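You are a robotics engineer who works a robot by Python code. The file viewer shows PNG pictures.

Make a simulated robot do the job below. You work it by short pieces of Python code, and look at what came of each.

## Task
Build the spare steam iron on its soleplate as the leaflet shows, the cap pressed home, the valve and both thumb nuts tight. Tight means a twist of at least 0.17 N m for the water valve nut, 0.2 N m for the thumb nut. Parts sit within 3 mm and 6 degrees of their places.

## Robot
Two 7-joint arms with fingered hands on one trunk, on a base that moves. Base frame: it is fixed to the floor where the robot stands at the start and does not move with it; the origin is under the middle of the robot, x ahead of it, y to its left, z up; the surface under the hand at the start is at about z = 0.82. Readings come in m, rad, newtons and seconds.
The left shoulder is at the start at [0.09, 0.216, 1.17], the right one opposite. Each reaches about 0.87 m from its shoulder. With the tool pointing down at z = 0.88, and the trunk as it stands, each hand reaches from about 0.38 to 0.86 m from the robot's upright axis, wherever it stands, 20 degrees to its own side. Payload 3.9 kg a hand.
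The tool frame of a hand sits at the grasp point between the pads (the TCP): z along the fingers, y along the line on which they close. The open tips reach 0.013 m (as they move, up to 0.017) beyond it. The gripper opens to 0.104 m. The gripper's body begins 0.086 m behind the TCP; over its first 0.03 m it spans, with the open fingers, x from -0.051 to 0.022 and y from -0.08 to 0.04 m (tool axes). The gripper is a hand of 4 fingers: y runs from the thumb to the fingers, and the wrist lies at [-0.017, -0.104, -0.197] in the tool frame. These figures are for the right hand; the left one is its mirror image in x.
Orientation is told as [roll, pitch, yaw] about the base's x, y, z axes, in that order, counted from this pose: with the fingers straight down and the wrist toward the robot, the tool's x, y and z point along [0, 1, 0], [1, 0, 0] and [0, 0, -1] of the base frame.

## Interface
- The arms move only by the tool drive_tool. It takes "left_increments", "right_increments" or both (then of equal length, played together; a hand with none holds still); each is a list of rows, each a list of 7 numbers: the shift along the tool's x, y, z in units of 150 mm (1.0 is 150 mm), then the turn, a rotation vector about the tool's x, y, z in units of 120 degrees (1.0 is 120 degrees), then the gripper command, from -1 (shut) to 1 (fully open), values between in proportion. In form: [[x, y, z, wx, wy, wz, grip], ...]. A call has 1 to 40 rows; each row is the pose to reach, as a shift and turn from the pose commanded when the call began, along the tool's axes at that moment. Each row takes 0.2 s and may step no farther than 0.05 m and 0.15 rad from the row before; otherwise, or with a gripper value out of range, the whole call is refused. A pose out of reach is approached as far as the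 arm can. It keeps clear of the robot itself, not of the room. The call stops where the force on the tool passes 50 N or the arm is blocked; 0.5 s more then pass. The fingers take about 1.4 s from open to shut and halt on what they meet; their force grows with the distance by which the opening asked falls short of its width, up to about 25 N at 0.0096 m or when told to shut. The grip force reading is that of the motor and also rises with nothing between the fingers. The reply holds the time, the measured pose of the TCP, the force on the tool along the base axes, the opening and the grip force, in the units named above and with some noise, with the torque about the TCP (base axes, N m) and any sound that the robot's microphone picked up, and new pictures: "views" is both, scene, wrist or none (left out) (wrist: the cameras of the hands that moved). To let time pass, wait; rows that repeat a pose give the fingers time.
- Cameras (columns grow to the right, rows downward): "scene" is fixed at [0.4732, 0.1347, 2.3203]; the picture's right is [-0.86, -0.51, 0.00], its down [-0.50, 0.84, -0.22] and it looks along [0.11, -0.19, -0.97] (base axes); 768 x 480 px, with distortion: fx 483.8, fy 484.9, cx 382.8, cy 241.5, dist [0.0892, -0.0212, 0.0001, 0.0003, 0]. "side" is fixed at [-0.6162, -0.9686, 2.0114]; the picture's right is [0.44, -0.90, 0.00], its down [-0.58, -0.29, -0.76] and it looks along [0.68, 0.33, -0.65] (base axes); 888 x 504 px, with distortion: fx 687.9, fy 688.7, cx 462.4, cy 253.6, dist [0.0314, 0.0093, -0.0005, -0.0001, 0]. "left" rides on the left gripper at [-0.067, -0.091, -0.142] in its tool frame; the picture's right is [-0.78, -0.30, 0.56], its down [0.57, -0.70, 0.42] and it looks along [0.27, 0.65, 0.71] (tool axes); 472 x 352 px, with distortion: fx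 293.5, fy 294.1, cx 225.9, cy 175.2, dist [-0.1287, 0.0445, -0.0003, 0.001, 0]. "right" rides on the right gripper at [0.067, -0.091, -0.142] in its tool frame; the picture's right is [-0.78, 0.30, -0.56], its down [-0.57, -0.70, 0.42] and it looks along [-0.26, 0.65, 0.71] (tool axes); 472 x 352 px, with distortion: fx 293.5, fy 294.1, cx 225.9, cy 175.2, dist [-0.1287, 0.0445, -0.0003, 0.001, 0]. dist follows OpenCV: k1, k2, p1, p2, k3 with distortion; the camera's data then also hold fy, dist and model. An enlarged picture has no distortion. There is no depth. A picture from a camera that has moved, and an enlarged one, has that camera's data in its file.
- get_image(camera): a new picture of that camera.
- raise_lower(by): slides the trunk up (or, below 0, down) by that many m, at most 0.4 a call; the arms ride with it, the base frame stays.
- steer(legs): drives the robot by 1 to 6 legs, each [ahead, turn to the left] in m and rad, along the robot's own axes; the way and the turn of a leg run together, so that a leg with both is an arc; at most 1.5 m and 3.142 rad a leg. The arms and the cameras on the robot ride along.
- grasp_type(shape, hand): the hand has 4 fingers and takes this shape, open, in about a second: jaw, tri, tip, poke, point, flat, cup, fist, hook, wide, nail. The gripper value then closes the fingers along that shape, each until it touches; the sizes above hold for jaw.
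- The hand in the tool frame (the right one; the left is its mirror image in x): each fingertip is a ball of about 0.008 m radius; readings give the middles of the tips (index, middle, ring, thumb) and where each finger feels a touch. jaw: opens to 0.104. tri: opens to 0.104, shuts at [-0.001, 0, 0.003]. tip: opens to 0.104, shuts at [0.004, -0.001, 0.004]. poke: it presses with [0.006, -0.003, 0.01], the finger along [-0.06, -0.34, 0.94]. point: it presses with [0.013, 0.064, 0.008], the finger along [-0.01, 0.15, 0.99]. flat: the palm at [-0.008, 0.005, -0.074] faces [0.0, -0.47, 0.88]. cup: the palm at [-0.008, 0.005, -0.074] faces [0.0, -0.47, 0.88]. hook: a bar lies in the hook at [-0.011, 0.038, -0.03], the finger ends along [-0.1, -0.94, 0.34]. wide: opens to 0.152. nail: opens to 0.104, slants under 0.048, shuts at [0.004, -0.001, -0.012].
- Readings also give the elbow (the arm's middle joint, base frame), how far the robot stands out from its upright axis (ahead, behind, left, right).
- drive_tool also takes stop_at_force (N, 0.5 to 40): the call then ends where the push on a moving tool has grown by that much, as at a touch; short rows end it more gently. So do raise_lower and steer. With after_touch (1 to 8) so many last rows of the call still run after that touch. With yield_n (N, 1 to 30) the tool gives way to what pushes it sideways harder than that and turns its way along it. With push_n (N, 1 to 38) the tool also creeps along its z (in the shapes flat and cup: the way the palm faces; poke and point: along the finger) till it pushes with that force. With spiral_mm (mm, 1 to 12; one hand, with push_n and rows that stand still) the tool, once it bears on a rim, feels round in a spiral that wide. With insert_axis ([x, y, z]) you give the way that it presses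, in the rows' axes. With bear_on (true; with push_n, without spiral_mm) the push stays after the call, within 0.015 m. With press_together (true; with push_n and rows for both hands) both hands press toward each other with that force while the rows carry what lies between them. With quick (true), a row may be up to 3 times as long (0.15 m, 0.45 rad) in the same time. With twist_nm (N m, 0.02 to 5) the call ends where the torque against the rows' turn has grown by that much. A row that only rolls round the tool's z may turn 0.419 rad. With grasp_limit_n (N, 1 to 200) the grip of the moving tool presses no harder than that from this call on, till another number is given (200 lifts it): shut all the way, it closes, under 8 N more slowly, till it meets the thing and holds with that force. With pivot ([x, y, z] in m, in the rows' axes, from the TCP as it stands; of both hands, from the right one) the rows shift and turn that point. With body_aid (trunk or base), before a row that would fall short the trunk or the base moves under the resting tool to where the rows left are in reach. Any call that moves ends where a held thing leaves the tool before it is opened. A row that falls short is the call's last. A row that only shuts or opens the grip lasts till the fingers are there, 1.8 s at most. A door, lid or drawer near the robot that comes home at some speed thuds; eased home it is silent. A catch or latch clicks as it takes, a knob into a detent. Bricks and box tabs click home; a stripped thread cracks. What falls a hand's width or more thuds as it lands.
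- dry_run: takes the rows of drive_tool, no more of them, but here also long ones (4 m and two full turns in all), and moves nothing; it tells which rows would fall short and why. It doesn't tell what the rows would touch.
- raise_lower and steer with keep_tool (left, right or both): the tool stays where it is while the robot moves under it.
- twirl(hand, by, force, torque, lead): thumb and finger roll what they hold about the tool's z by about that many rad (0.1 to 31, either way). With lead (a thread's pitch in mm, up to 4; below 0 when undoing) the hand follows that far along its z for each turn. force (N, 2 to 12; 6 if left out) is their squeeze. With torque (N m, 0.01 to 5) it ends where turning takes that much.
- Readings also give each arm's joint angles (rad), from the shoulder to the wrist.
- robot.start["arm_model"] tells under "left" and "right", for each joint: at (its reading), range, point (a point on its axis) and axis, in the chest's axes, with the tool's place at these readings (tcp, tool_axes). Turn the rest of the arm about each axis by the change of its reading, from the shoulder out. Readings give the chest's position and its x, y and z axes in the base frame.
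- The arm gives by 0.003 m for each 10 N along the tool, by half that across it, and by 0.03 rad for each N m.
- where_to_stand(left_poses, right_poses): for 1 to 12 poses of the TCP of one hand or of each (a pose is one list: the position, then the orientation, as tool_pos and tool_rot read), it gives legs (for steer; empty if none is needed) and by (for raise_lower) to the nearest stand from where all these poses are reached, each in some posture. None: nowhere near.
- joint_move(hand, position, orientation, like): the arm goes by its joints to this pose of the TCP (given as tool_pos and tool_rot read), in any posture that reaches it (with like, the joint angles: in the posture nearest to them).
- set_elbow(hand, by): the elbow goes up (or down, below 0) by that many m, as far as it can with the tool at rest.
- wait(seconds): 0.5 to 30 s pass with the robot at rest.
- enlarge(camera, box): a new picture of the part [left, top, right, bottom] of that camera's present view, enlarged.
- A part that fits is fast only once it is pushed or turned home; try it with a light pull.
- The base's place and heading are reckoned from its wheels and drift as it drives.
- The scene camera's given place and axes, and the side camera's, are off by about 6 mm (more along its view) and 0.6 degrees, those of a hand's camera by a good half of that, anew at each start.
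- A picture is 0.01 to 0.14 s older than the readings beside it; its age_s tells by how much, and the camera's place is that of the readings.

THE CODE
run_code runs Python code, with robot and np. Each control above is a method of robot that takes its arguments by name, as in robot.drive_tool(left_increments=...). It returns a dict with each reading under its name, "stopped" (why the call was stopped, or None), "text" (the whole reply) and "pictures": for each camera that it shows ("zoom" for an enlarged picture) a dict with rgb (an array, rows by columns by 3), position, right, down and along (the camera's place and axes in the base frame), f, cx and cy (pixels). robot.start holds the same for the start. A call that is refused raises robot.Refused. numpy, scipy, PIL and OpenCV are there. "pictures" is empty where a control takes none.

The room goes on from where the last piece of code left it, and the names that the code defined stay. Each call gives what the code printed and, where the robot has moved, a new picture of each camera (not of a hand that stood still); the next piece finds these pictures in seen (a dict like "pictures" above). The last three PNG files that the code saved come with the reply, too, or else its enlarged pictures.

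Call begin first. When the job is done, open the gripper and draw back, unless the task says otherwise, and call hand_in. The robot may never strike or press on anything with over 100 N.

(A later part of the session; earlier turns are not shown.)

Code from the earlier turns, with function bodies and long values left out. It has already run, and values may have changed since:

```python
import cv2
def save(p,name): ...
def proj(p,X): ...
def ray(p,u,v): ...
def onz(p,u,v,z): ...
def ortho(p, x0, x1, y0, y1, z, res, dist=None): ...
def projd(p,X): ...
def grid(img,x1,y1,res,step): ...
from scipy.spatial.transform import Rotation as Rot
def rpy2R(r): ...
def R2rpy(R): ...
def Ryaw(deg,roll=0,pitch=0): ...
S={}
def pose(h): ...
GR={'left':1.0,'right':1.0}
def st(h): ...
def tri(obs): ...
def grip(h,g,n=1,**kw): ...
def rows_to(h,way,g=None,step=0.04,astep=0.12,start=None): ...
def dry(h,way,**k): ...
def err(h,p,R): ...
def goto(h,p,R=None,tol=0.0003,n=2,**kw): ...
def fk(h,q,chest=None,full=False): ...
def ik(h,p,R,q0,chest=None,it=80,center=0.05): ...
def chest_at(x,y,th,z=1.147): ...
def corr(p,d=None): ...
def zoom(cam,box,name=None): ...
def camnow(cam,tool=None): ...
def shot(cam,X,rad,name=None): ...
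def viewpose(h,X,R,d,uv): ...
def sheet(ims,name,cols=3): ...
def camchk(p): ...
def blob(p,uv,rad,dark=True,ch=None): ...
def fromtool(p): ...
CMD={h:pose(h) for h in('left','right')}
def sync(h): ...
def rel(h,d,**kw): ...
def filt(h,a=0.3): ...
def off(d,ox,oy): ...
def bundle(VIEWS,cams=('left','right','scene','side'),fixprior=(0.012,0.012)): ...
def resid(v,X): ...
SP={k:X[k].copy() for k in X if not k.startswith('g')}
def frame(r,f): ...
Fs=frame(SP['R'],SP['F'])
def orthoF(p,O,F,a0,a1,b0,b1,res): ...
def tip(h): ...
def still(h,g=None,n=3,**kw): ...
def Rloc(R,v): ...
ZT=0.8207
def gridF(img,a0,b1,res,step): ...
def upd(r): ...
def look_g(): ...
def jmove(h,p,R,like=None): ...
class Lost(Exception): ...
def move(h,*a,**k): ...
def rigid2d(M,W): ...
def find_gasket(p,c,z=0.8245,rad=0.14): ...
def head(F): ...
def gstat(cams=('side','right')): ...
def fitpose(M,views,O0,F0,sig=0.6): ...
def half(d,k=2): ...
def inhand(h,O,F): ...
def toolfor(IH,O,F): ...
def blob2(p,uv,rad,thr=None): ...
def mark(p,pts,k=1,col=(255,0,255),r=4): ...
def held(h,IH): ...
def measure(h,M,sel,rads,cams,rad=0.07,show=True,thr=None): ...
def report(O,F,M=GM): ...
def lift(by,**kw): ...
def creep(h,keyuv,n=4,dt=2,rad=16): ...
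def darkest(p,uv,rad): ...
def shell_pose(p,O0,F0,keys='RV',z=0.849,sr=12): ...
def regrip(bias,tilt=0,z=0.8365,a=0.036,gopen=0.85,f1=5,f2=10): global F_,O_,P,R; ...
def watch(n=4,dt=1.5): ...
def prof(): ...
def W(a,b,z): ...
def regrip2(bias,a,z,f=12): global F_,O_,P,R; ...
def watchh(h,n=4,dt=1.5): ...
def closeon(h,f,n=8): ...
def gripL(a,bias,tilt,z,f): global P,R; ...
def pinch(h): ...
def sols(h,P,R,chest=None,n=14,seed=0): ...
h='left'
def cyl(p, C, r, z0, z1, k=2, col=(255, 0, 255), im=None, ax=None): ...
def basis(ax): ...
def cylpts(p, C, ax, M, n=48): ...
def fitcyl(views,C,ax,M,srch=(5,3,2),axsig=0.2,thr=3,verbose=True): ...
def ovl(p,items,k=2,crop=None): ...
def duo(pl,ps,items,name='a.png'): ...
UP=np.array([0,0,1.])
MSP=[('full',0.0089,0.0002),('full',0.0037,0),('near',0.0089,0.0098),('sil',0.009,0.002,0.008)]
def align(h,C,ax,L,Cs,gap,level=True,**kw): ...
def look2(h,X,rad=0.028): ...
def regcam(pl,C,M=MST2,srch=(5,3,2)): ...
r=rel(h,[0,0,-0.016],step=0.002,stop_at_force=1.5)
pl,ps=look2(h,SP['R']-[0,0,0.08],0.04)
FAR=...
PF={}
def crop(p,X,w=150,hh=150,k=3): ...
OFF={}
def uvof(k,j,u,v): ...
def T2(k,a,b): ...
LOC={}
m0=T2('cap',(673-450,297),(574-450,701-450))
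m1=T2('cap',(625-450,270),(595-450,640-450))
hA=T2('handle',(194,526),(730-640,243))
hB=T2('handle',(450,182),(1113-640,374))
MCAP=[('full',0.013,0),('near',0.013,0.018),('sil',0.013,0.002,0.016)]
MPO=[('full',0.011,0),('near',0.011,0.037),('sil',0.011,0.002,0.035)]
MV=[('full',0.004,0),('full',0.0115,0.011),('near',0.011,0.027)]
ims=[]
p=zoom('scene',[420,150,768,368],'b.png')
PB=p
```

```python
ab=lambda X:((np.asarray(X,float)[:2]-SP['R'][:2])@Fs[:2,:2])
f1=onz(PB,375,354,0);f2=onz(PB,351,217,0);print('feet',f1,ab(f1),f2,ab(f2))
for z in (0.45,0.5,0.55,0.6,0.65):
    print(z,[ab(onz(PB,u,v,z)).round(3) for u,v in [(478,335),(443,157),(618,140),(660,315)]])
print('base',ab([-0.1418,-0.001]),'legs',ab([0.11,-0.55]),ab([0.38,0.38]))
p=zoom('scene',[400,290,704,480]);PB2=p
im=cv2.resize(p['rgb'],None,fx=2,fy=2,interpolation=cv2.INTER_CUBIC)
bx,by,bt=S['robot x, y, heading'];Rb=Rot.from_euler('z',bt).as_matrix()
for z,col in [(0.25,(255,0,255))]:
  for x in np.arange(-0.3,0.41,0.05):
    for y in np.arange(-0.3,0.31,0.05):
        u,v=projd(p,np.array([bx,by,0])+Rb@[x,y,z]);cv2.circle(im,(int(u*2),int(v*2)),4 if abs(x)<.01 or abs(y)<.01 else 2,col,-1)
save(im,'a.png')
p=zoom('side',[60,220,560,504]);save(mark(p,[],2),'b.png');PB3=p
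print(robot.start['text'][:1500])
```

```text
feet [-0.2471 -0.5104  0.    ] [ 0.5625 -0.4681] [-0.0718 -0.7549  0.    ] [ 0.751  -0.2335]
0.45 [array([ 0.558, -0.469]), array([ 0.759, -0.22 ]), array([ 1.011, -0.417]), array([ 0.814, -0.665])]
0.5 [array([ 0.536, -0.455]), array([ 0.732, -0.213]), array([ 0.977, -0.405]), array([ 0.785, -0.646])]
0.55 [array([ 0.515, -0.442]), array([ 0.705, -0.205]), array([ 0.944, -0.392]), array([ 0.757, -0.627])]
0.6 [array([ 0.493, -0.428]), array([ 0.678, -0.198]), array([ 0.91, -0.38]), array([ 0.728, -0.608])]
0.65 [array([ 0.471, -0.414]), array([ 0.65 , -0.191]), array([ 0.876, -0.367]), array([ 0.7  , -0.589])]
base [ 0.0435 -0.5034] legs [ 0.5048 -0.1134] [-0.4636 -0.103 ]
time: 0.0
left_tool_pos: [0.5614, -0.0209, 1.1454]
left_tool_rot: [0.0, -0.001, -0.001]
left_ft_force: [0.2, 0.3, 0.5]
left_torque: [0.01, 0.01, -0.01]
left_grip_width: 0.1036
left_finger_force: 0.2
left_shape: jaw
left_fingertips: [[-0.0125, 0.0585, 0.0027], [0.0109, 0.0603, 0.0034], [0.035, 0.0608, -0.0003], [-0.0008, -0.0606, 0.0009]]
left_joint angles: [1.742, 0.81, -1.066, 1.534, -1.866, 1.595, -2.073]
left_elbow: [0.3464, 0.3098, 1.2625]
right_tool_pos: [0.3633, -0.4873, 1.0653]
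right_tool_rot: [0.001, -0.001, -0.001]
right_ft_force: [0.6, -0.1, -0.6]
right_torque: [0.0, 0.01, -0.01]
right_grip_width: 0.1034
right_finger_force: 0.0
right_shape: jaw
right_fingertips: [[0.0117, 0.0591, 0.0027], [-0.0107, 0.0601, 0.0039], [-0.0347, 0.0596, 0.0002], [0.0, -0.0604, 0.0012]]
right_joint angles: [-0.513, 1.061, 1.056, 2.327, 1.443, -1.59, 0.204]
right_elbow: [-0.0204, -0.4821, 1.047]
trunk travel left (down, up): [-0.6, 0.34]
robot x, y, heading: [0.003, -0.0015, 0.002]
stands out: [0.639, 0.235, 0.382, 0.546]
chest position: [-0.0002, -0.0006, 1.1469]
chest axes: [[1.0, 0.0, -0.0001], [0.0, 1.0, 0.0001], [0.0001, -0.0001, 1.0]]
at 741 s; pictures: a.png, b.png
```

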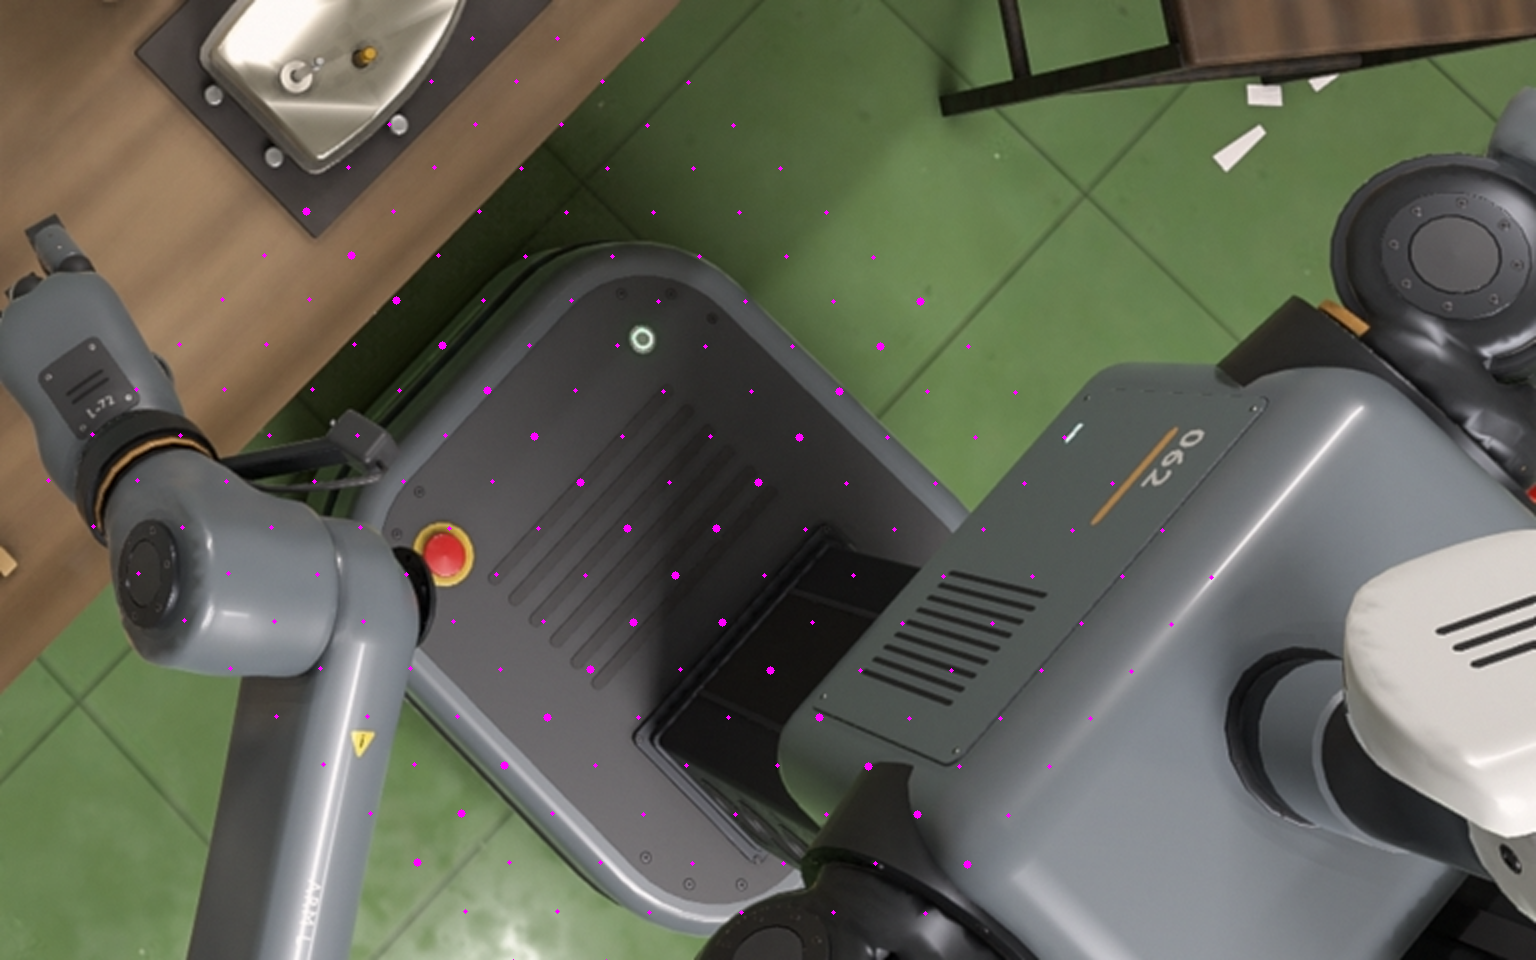

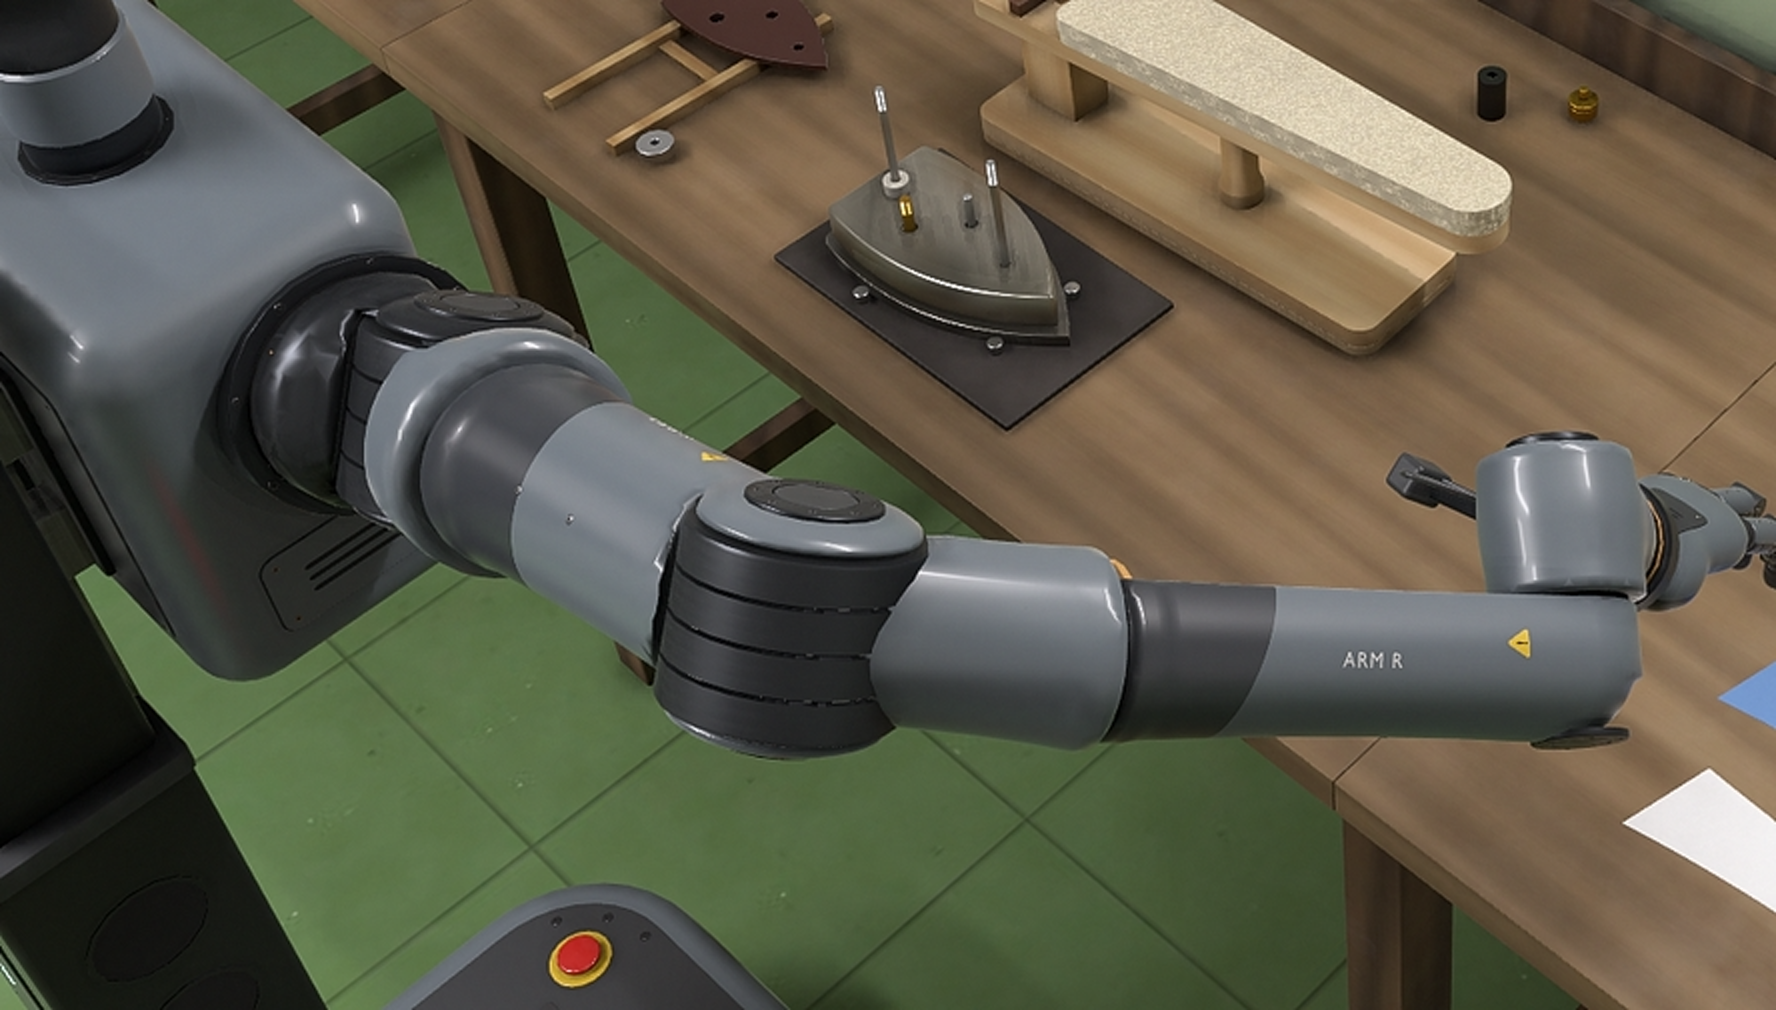

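```python
TW=[0.0,np.zeros(3)]   # world = Rz(th) reckoned + t
RAW={}
def Rz_(t): return Rot.from_euler('z',t).as_matrix()
def applyTW():
    Q=Rz_(TW[0]);t=TW[1]
    for k,v in RAW.items():
        if k.endswith('_tool_pos') or k.endswith('_elbow') or k=='chest position': S[k]=list((Q@np.array(v)+t).round(5))
        elif k.endswith('_tool_rot'): S[k]=[v[0],v[1],v[2]+TW[0]]
        elif k=='chest axes': S[k]=(np.array(v)@Q.T).tolist()
        elif k=='robot x, y, heading': w=Q@np.array([v[0],v[1],0])+t;S[k]=[w[0],w[1],v[2]+TW[0]]
TK=[h_+s for h_ in('left','right') for s in('_tool_pos','_tool_rot','_elbow')]+['chest position','chest axes','robot x, y, heading']
for k in TK: RAW[k]=S[k]
def upd(r):
    if 'left_tool_pos' in r:
        for k in ('left_touch','right_touch'): S.pop(k,None)
    S.update({k:v for k,v in r.items() if k!='pictures'})
    RAW.update({k:r[k] for k in TK if k in r});applyTW();return r
def zoom(cam,box,name=None):
    p=dict(robot.enlarge(camera=cam,box=[float(b) for b in box])['pictures']['zoom'])
    p['cam']=cam;p['nom']={k:np.array(p[k]) for k in('position','right','down','along')}
    if cam in('left','right'):
        Q=Rz_(TW[0]);p['nom']={k:Q@v+(TW[1] if k=='position' else 0) for k,v in p['nom'].items()}
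    p['tools']={h:pose(h) for h in('left','right')}
    if name: save(p,name)
    return corr(p)
def jmove(h,p,R,like=None):
    kw={} if like is None else dict(like=[float(x) for x in like]);Q=Rz_(TW[0])
    r=upd(robot.joint_move(hand=h,position=[float(x) for x in Q.T@(np.array(p)-TW[1])],orientation=[float(x) for x in R2rpy(Q.T@R)],**kw))
    if r['stopped']:print('STOPPED',r['stopped']);sync(h)
    else: CMD[h]=(np.array(p,float),R)
    return r
def shiftTW(dth,about,d):
    # the true world pose = current believed pose turned by dth about 'about' and shifted by d
    Q=Rz_(dth);about=np.r_[about[:2],0];d=np.r_[d[:2],0]
    TW[1]=Q@(TW[1]-about)+about+d;TW[0]+=dth;applyTW()
    for h in CMD: CMD[h]=(Q@(CMD[h][0]-about)+about+d,Q@CMD[h][1])
def steer(legs,**kw):
    r=upd(robot.steer(legs=[[float(a),float(b)] for a,b in legs],**kw))
    if r['stopped']:print('STOPPED',r['stopped'])
    for h in CMD: sync(h)
    b=S['robot x, y, heading'];print('base ab',ab(b).round(4),'heading',round(np.degrees(b[2]),2));return r
BM={'led':onz(PB2,642/2,339/2,0.25),'btn':onz(PB2,443/2,554/2,0.25)}
def basemarks(pred,show='c.png'):
    p=shot('scene',(pred['led']+pred['btn'])/2,0.17);o={};im=p['rgb'].astype(float);yy,xx=np.mgrid[:im.shape[0],:im.shape[1]];pts=[]
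    for k,X in pred.items():
        uv=projd(p,X);sc=p['f']/np.linalg.norm(X-p['position'])
        m=np.hypot(xx-uv[0],yy-uv[1])<0.05*sc
        w=(np.clip(im[...,0]-im[...,2]-45,0,20) if k=='btn' else np.clip(im[...,1]-150,0,40))*m
        c=np.array([(w*xx).sum(),(w*yy).sum()])/w.sum();pts.append(c);o[k]=onz(p,*c,0.25)
    if show: save(mark(p,pts,1,(0,0,255),4),show)
    return o
BM=basemarks(BM);B0=np.array(S['robot x, y, heading']);print(BM,B0)
BML={k:Rz_(B0[2]).T@(v-[B0[0],B0[1],0]) for k,v in BM.items()};print(BML)
def Wab(a,b,z=0): X=SP['R']+Fs@np.array([a,b,0]);X[2]=z;return X
Pf=Wab(0.18,-0.30);ch=chest_at(Pf[0],Pf[1],B0[2],1.163)
for nm,X,ys_ in [('cap',np.r_[LOC['cap'][:2],0.825],(-50,-30)),('cap hi',np.r_[LOC['cap'][:2],0.95],(-50,))]:
    for y in ys_: print(nm,y);sols('right',X,Ryaw(y),ch,n=8)
print(S['right_joint angles'])
```

```text
{'led': array([-0.036 , -0.1498,  0.25  ]), 'btn': array([0.0229, 0.0764, 0.25  ])} [-0.1418 -0.001  -0.252 ]
{'led': array([ 0.1395, -0.1177,  0.25  ]), 'btn': array([0.1402, 0.1161, 0.25  ])}
cap -50
  m 0.98 [ 0.5   1.19 -0.57  1.01  0.99 -0.79  0.6 ] elbow [ 0.09 -0.69  1.08]
  m 0.88 [ 0.51  0.78  0.19  0.91  0.44 -1.03  0.23] elbow [ 0.14 -0.65  1.01]
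  m 0.74 [ 0.83  0.49  0.97  0.78 -0.24 -1.03 -0.19] elbow [ 0.22 -0.6   1.02]
  m 0.67 [ 1.04  0.46  1.43  0.7  -0.65 -0.94 -0.37] elbow [ 0.25 -0.59  1.06]
cap -30
  m 0.81 [ 0.52  1.04 -0.2   0.85  1.11 -0.89 -0.14] elbow [ 0.11 -0.68  1.06]
  m 0.73 [ 0.61  0.78  0.35  0.76  0.62 -1.06 -0.35] elbow [ 0.15 -0.65  1.03]
  m 0.61 [ 0.83  0.63  0.92  0.64  0.08 -1.1  -0.6 ] elbow [ 0.21 -0.63  1.05]
  m 0.45 [ 0.83  1.26 -1.43  0.49 -0.59  0.62  2.41] elbow [ 0.12 -0.7   1.12]
  m 0.39 [1.17 0.61 2.18 0.82 2.3  0.99 1.83] elbow [ 0.25 -0.62  1.09]
cap hi -50
  m 0.79 [ 0.51  1.06  0.    1.12  0.72 -1.22  0.38] elbow [ 0.1  -0.69  1.06]
  m 0.75 [ 1.06  0.49  1.13  0.9  -0.49 -1.25 -0.3 ] elbow [ 0.26 -0.59  1.08]
  m 0.67 [ 0.65  0.77  0.4   1.05  0.29 -1.34  0.13] elbow [ 0.16 -0.65  1.03]
  m 0.01 [ 0.91  1.5  -1.07  0.79 -1.46  0.82 -2.99] elbow [ 0.09 -0.71  1.18]
[0.986, 2.012, -1.593, 1.401, -0.511, 0.623, 2.255]
at 741 s; pictures: c.png
```

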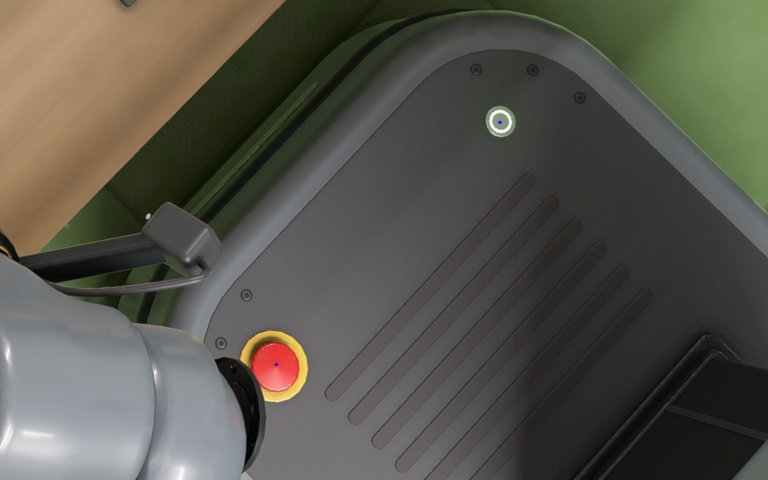

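```python
move('left',[0.42,0.14,1.12],Ryaw(-20),check=True); st('left'); print(S['left_joint angles'])
h='right'
move(h,[0.17,-0.70,1.08],Ryaw(-25),check=True); st(h); print(S['right_joint angles'])
upd(robot.grasp_type(shape='nail',hand='right')); GR[h]=1
s=sols(h,np.array([0.22,-0.62,1.09]),Ryaw(-40),n=14)
```

```text
left pos [0.419  0.1414 1.1169] rpy [ -0.11  -0.11 -19.88] F [0.4, 0.1, 0.5] T [0.01, -0.01, 0.04] w 0.032 gf 0.0 stop None
[0.473, 1.543, -0.037, 2.288, 1.395, -1.412, 0.785]
right pos [ 0.1678 -0.702   1.0791] rpy [ -0.11  -0.11 -24.47] F [0.1, 1.2, 0.1] T [0.01, -0.01, 0.02] w 0.1293 gf 0.2 stop None
[0.979, 2.14, -1.253, 1.449, -0.894, 0.838, 2.782]
  m 0.54 [-0.17  1.56  0.45  1.97  1.22 -1.38  0.79] elbow [-0.2  -0.52  1.17]
  m 0.41 [ 0.75  2.15 -0.78  2.04  1.56 -0.92  0.87] elbow [-0.21 -0.47  1.3 ]
  m 0.39 [ 1.66 -0.01  1.51  1.7  -1.1  -1.53 -0.86] elbow [ 0.18 -0.24  1.19]
  m 0.31 [-0.28  1.7   0.55  1.59 -1.7   1.26 -2.69] elbow [-0.2  -0.51  1.21]
  m 0.31 [ 0.93  2.08 -0.94  1.66 -1.41  0.98 -2.7 ] elbow [-0.2  -0.49  1.29]
at 745 s; pictures: scene, right, left, side
```

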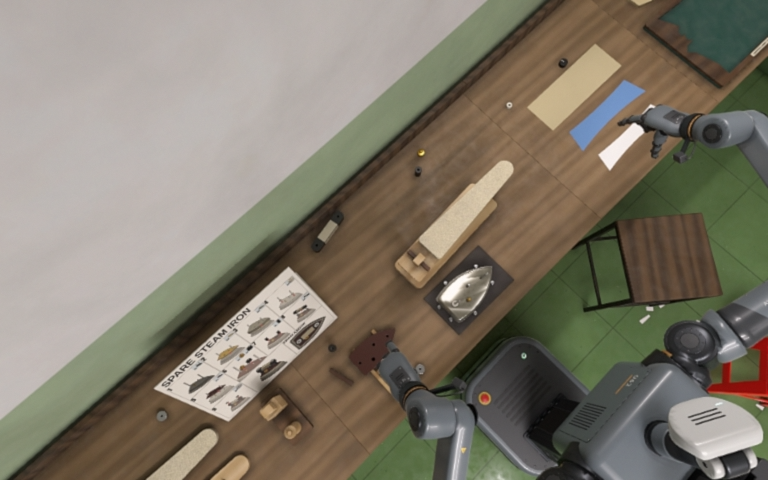

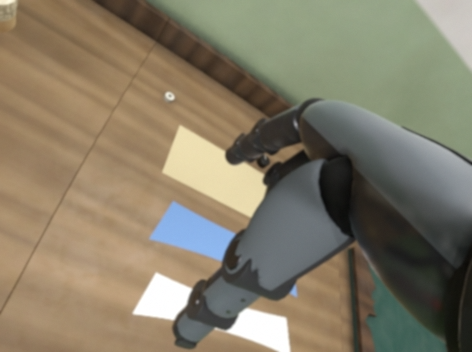

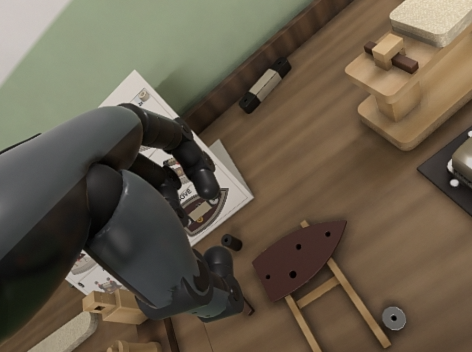

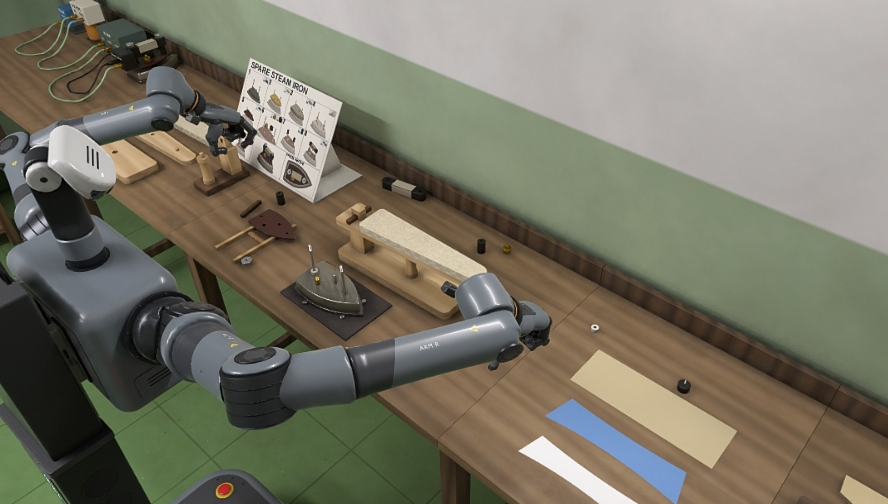

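```python
still(h,g=-0.2,n=4)
jmove(h,np.array([0.22,-0.64,1.09]),Ryaw(-40),like=[0.2,1.6,0.1,1.9,1.3,-1.25,0.8]); st(h); tip(h); print(S['right_joint angles'],S['right_elbow'])
def goto(P,th,back=False,**kw):
    b=S['robot x, y, heading'];d=np.array(P[:2])-b[:2];L=np.linalg.norm(d);hd=np.arctan2(d[1],d[0])+(np.pi if back else 0)
    w=lambda x:(x+np.pi)%(2*np.pi)-np.pi
    legs=[[0,w(hd-b[2])],[-L if back else L,0],[0,w(th-hd)]];legs=[l for l in legs if abs(l[0])>0.002 or abs(l[1])>0.004];print('legs',np.round(legs,3))
    return steer(legs,**kw)
r=goto(Wab(0.17,-0.305),B0[2]);print(r['text'][:200]); st('left'); st('right')
```

```text
right pos [ 0.2196 -0.639   1.0902] rpy [  0.11  -0.17 -39.88] F [-0.8, -0.2, -0.1] T [-0.03, -0.02, -0.01] w 0.0419 gf 0.1 stop None
 tips [[0.0098, 0.0285, -0.01], [-0.0112, -0.0039, -0.0463], [-0.0296, -0.007, -0.0539], [0.0009, -0.0293, -0.0132]] touch None
[0.037, 1.389, 0.363, 1.92, 1.101, -1.51, 0.677] [np.float64(-0.177), np.float64(-0.5198), np.float64(1.1241)]
legs [[ 0.    -0.587]
 [ 0.235  0.   ]
 [ 0.     0.587]]
base ab [ 0.1709 -0.3105] heading -15.47
time: 758.5
left_tool_pos: [0.5761, -0.0441, 1.1162]
left_tool_rot: [-0.002, -0.002, -0.362]
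left_ft_force: [0.6, 0.6, -0.8]
left_torque: [0.03, 0.02, 0.02]
left_grip_width: 0.032
left_finger_force: 0
left pos [ 0.5761 -0.0441  1.1162] rpy [ -0.11  -0.11 -20.74] F [0.6, 0.6, -0.8] T [0.03, 0.02, 0.02] w 0.032 gf 0.0 stop None
right pos [ 0.3664 -0.8221  1.0892] rpy [  0.06  -0.06 -40.62] F [0.4, 0.1, -0.1] T [-0.02, -0.02, 0.01] w 0.0419 gf 0.1 stop None
at 759 s; pictures: scene, right, left, side
```

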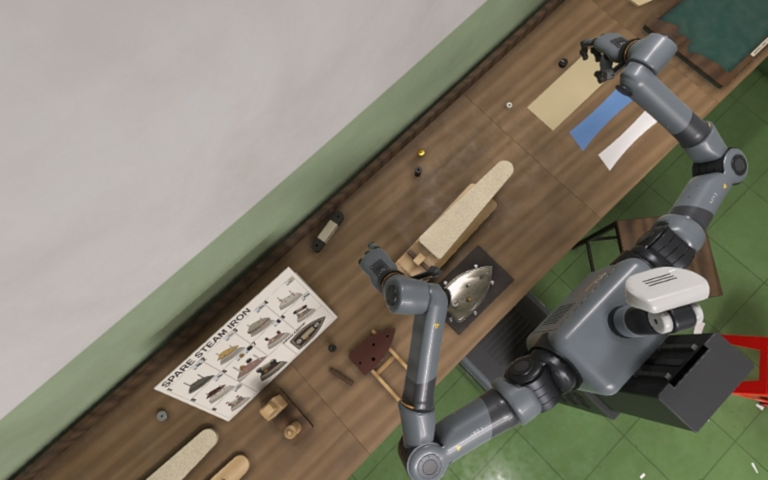

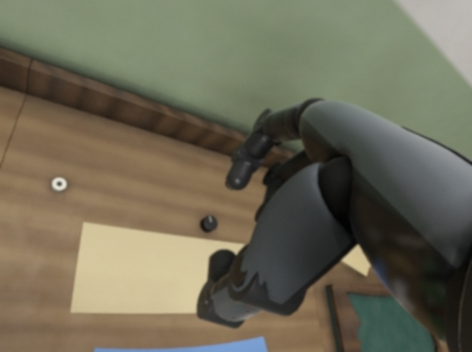

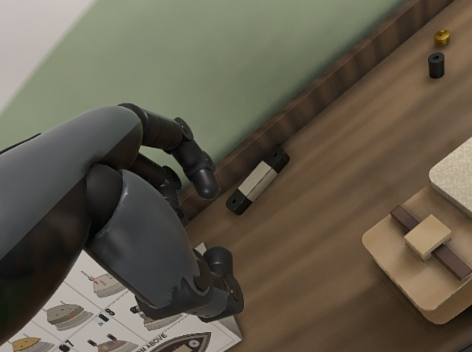

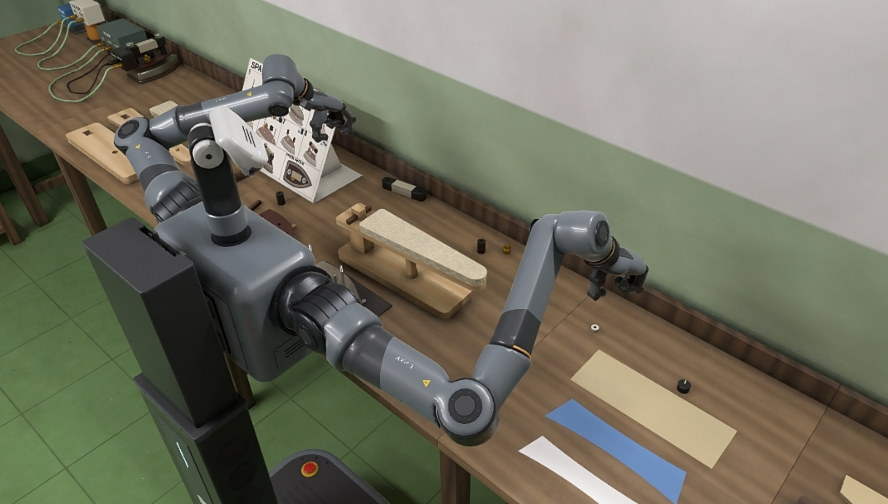

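```python
Q=[(shot('right',LOC['spB'],0.02),LOC['spB'],MSP),(shot('right',LOC['cap'],0.02),LOC['cap'],MCAP),(shot('left',LOC['post1'],0.02),LOC['post1'],MPO),(shot('left',hA,0.02),hA,[('full',0.0037,0)])]
sheet([ovl(p,[(X,UP,M)],2) for p,X,M in Q],'a.png',2)
```

```text
at 759 s; pictures: a.png
```

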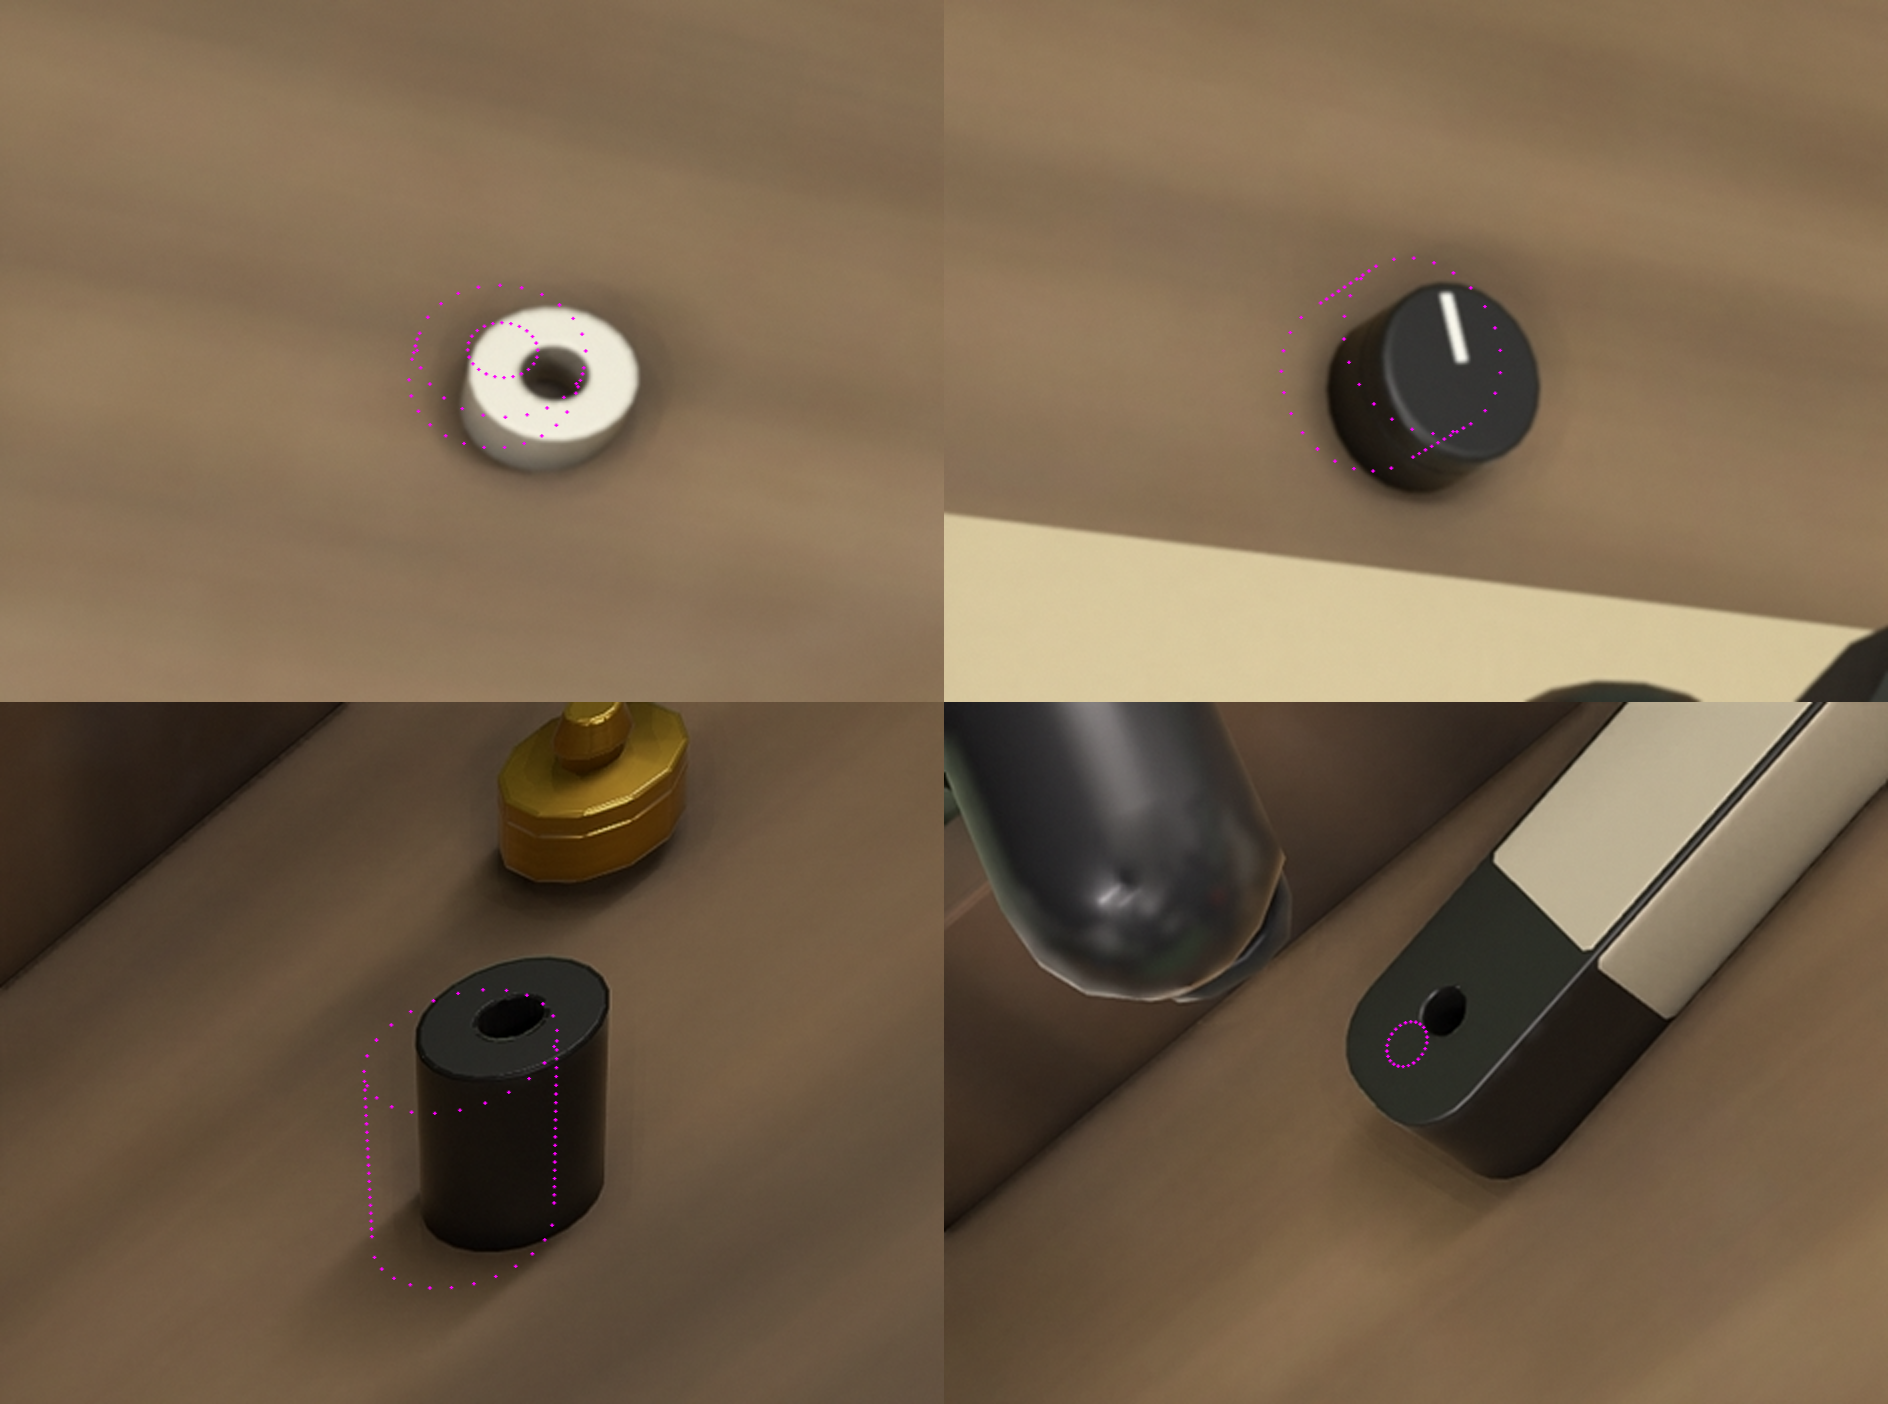

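```python
def reg(obs):
    M=np.array([onz(p,(u+.5)/2-.5,(v+.5)/2-.5,X[2]) for p,(u,v),X in obs]);Wt=np.array([X for _,_,X in obs])
    if len(obs)>1:
        O,F,e=rigid2d(M,Wt);th=np.arctan2(F[1,0],F[0,0])
    else: th=0;e=np.zeros(1)
    c=M.mean(0);d=Wt.mean(0)-c;shiftTW(th,c,d);print('dth deg %.2f'%np.degrees(th),'d mm',(d*1000).round(1),'res',(e*1000).round(1))
reg([(Q[0][0],(554,373),LOC['spB']),(Q[1][0],(1462-944,371),LOC['cap']),(Q[2][0],(512,1017-702),LOC['post1']),(Q[3][0],(1443-944,1010-702),hA)])
h='right';Rp=Ryaw(-45);pcR=np.array([0.0052,-0.0008,0])
X=LOC['cap'];P=np.r_[X[:2],0.825]-Rp@pcR
move(h,P+[0,0,0.045],Rp,via=[(P+[0,0,0.15],Rp)],check=True); st(h);print(S['right_joint angles'],S['right_elbow'])
MCAP=[('full',0.0128,0.0002),('near',0.013,0.0157),('sil',0.013,0.002,0.014)]
pr=shot(h,X,0.035);save(ovl(pr,[(X,UP,MCAP)]),'a.png')
```

```text
dth deg 0.20 d mm [3.2 6.2 0. ] res [0.9 0.3 0.5 0.7]
off by [-0.9791  4.0437  0.9   ]
right pos [ 0.429  -0.9895  0.8709] rpy [  0.23   0.11 -44.95] F [-0.3, -0.6, 0.6] T [0.02, 0.02, 0.0] w 0.0419 gf 0.1 stop None
[0.569, 1.084, -0.278, 0.918, 0.93, -0.951, 0.281] [np.float64(0.10022), np.float64(-0.67363), np.float64(1.068)]
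at 761 s; pictures: scene, right, side, a.png
```

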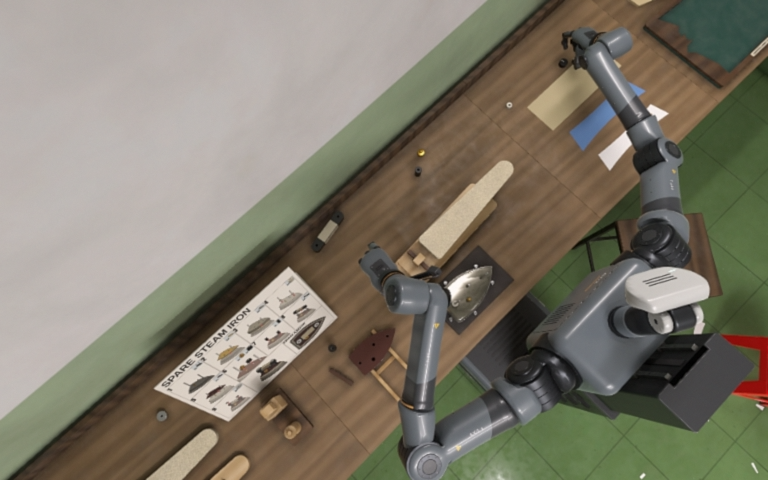

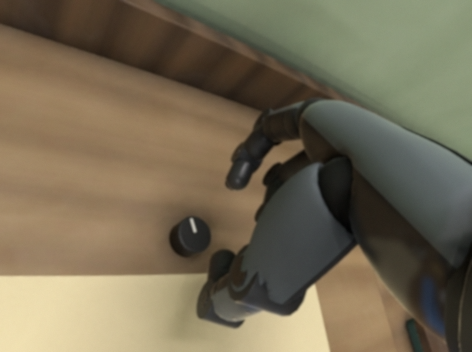

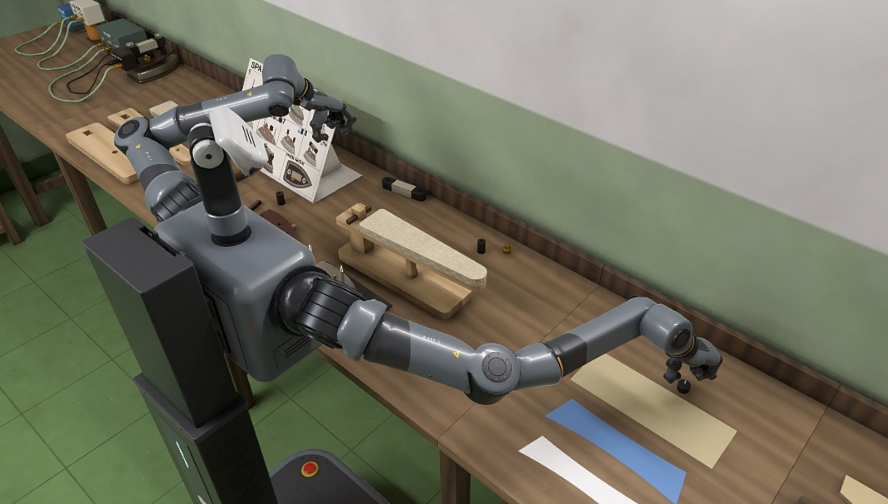

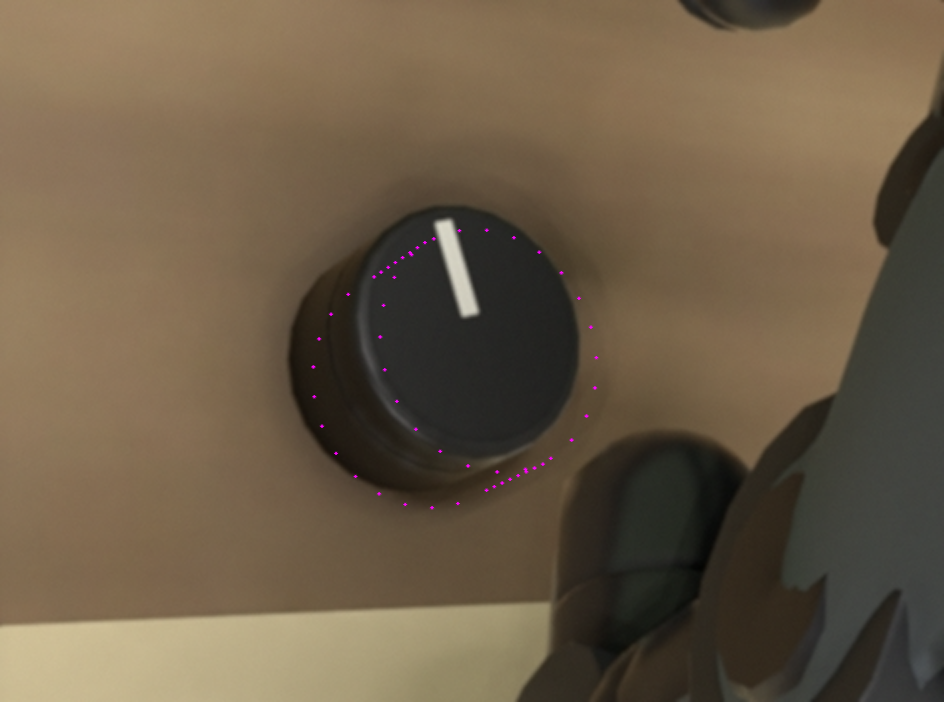

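```python
def hshot(h,X,rad):
    p=shot(h,X,rad);pm,Rm=pose(h);pc_,Rc=CMD[h];D=Rc@Rm.T;q=dict(p)
    q['position']=pc_+D@(p['position']-pm)
    for k in('right','down','along'):q[k]=D@p[k]
    return q
def locate(p,X,M,srch=(10,6,3,2)):
    C,_=fitcyl([p],X,UP,M,srch=srch,axsig=0.001,verbose=False)
    d=C-p['position'];return p['position']+d*(X[2]-p['position'][2])/d[2]
X=LOC['cap'].copy();X[2]=ZT+0.016
pr=hshot(h,X,0.035);X1=locate(pr,onz(pr,*projd(pr,X),X[2]),MCAP);print((X1-X)*1000);im1=ovl(pr,[(X1,UP,MCAP)])
P=np.r_[X1[:2],0.825]-Rp@pcR
move(h,P+[0,0,0.018],Rp,step=0.02);pr=hshot(h,X1,0.035);X2=locate(pr,X1,MCAP,(5,3,2));print((X2-X1)*1000)
sheet([im1,ovl(pr,[(X2,UP,MCAP)])],'a.png',2)
```

```text
[ 3.3159 -1.5915  0.    ]
[0.5082 2.2659 0.    ]
at 762 s; pictures: scene, right, side, a.png
```

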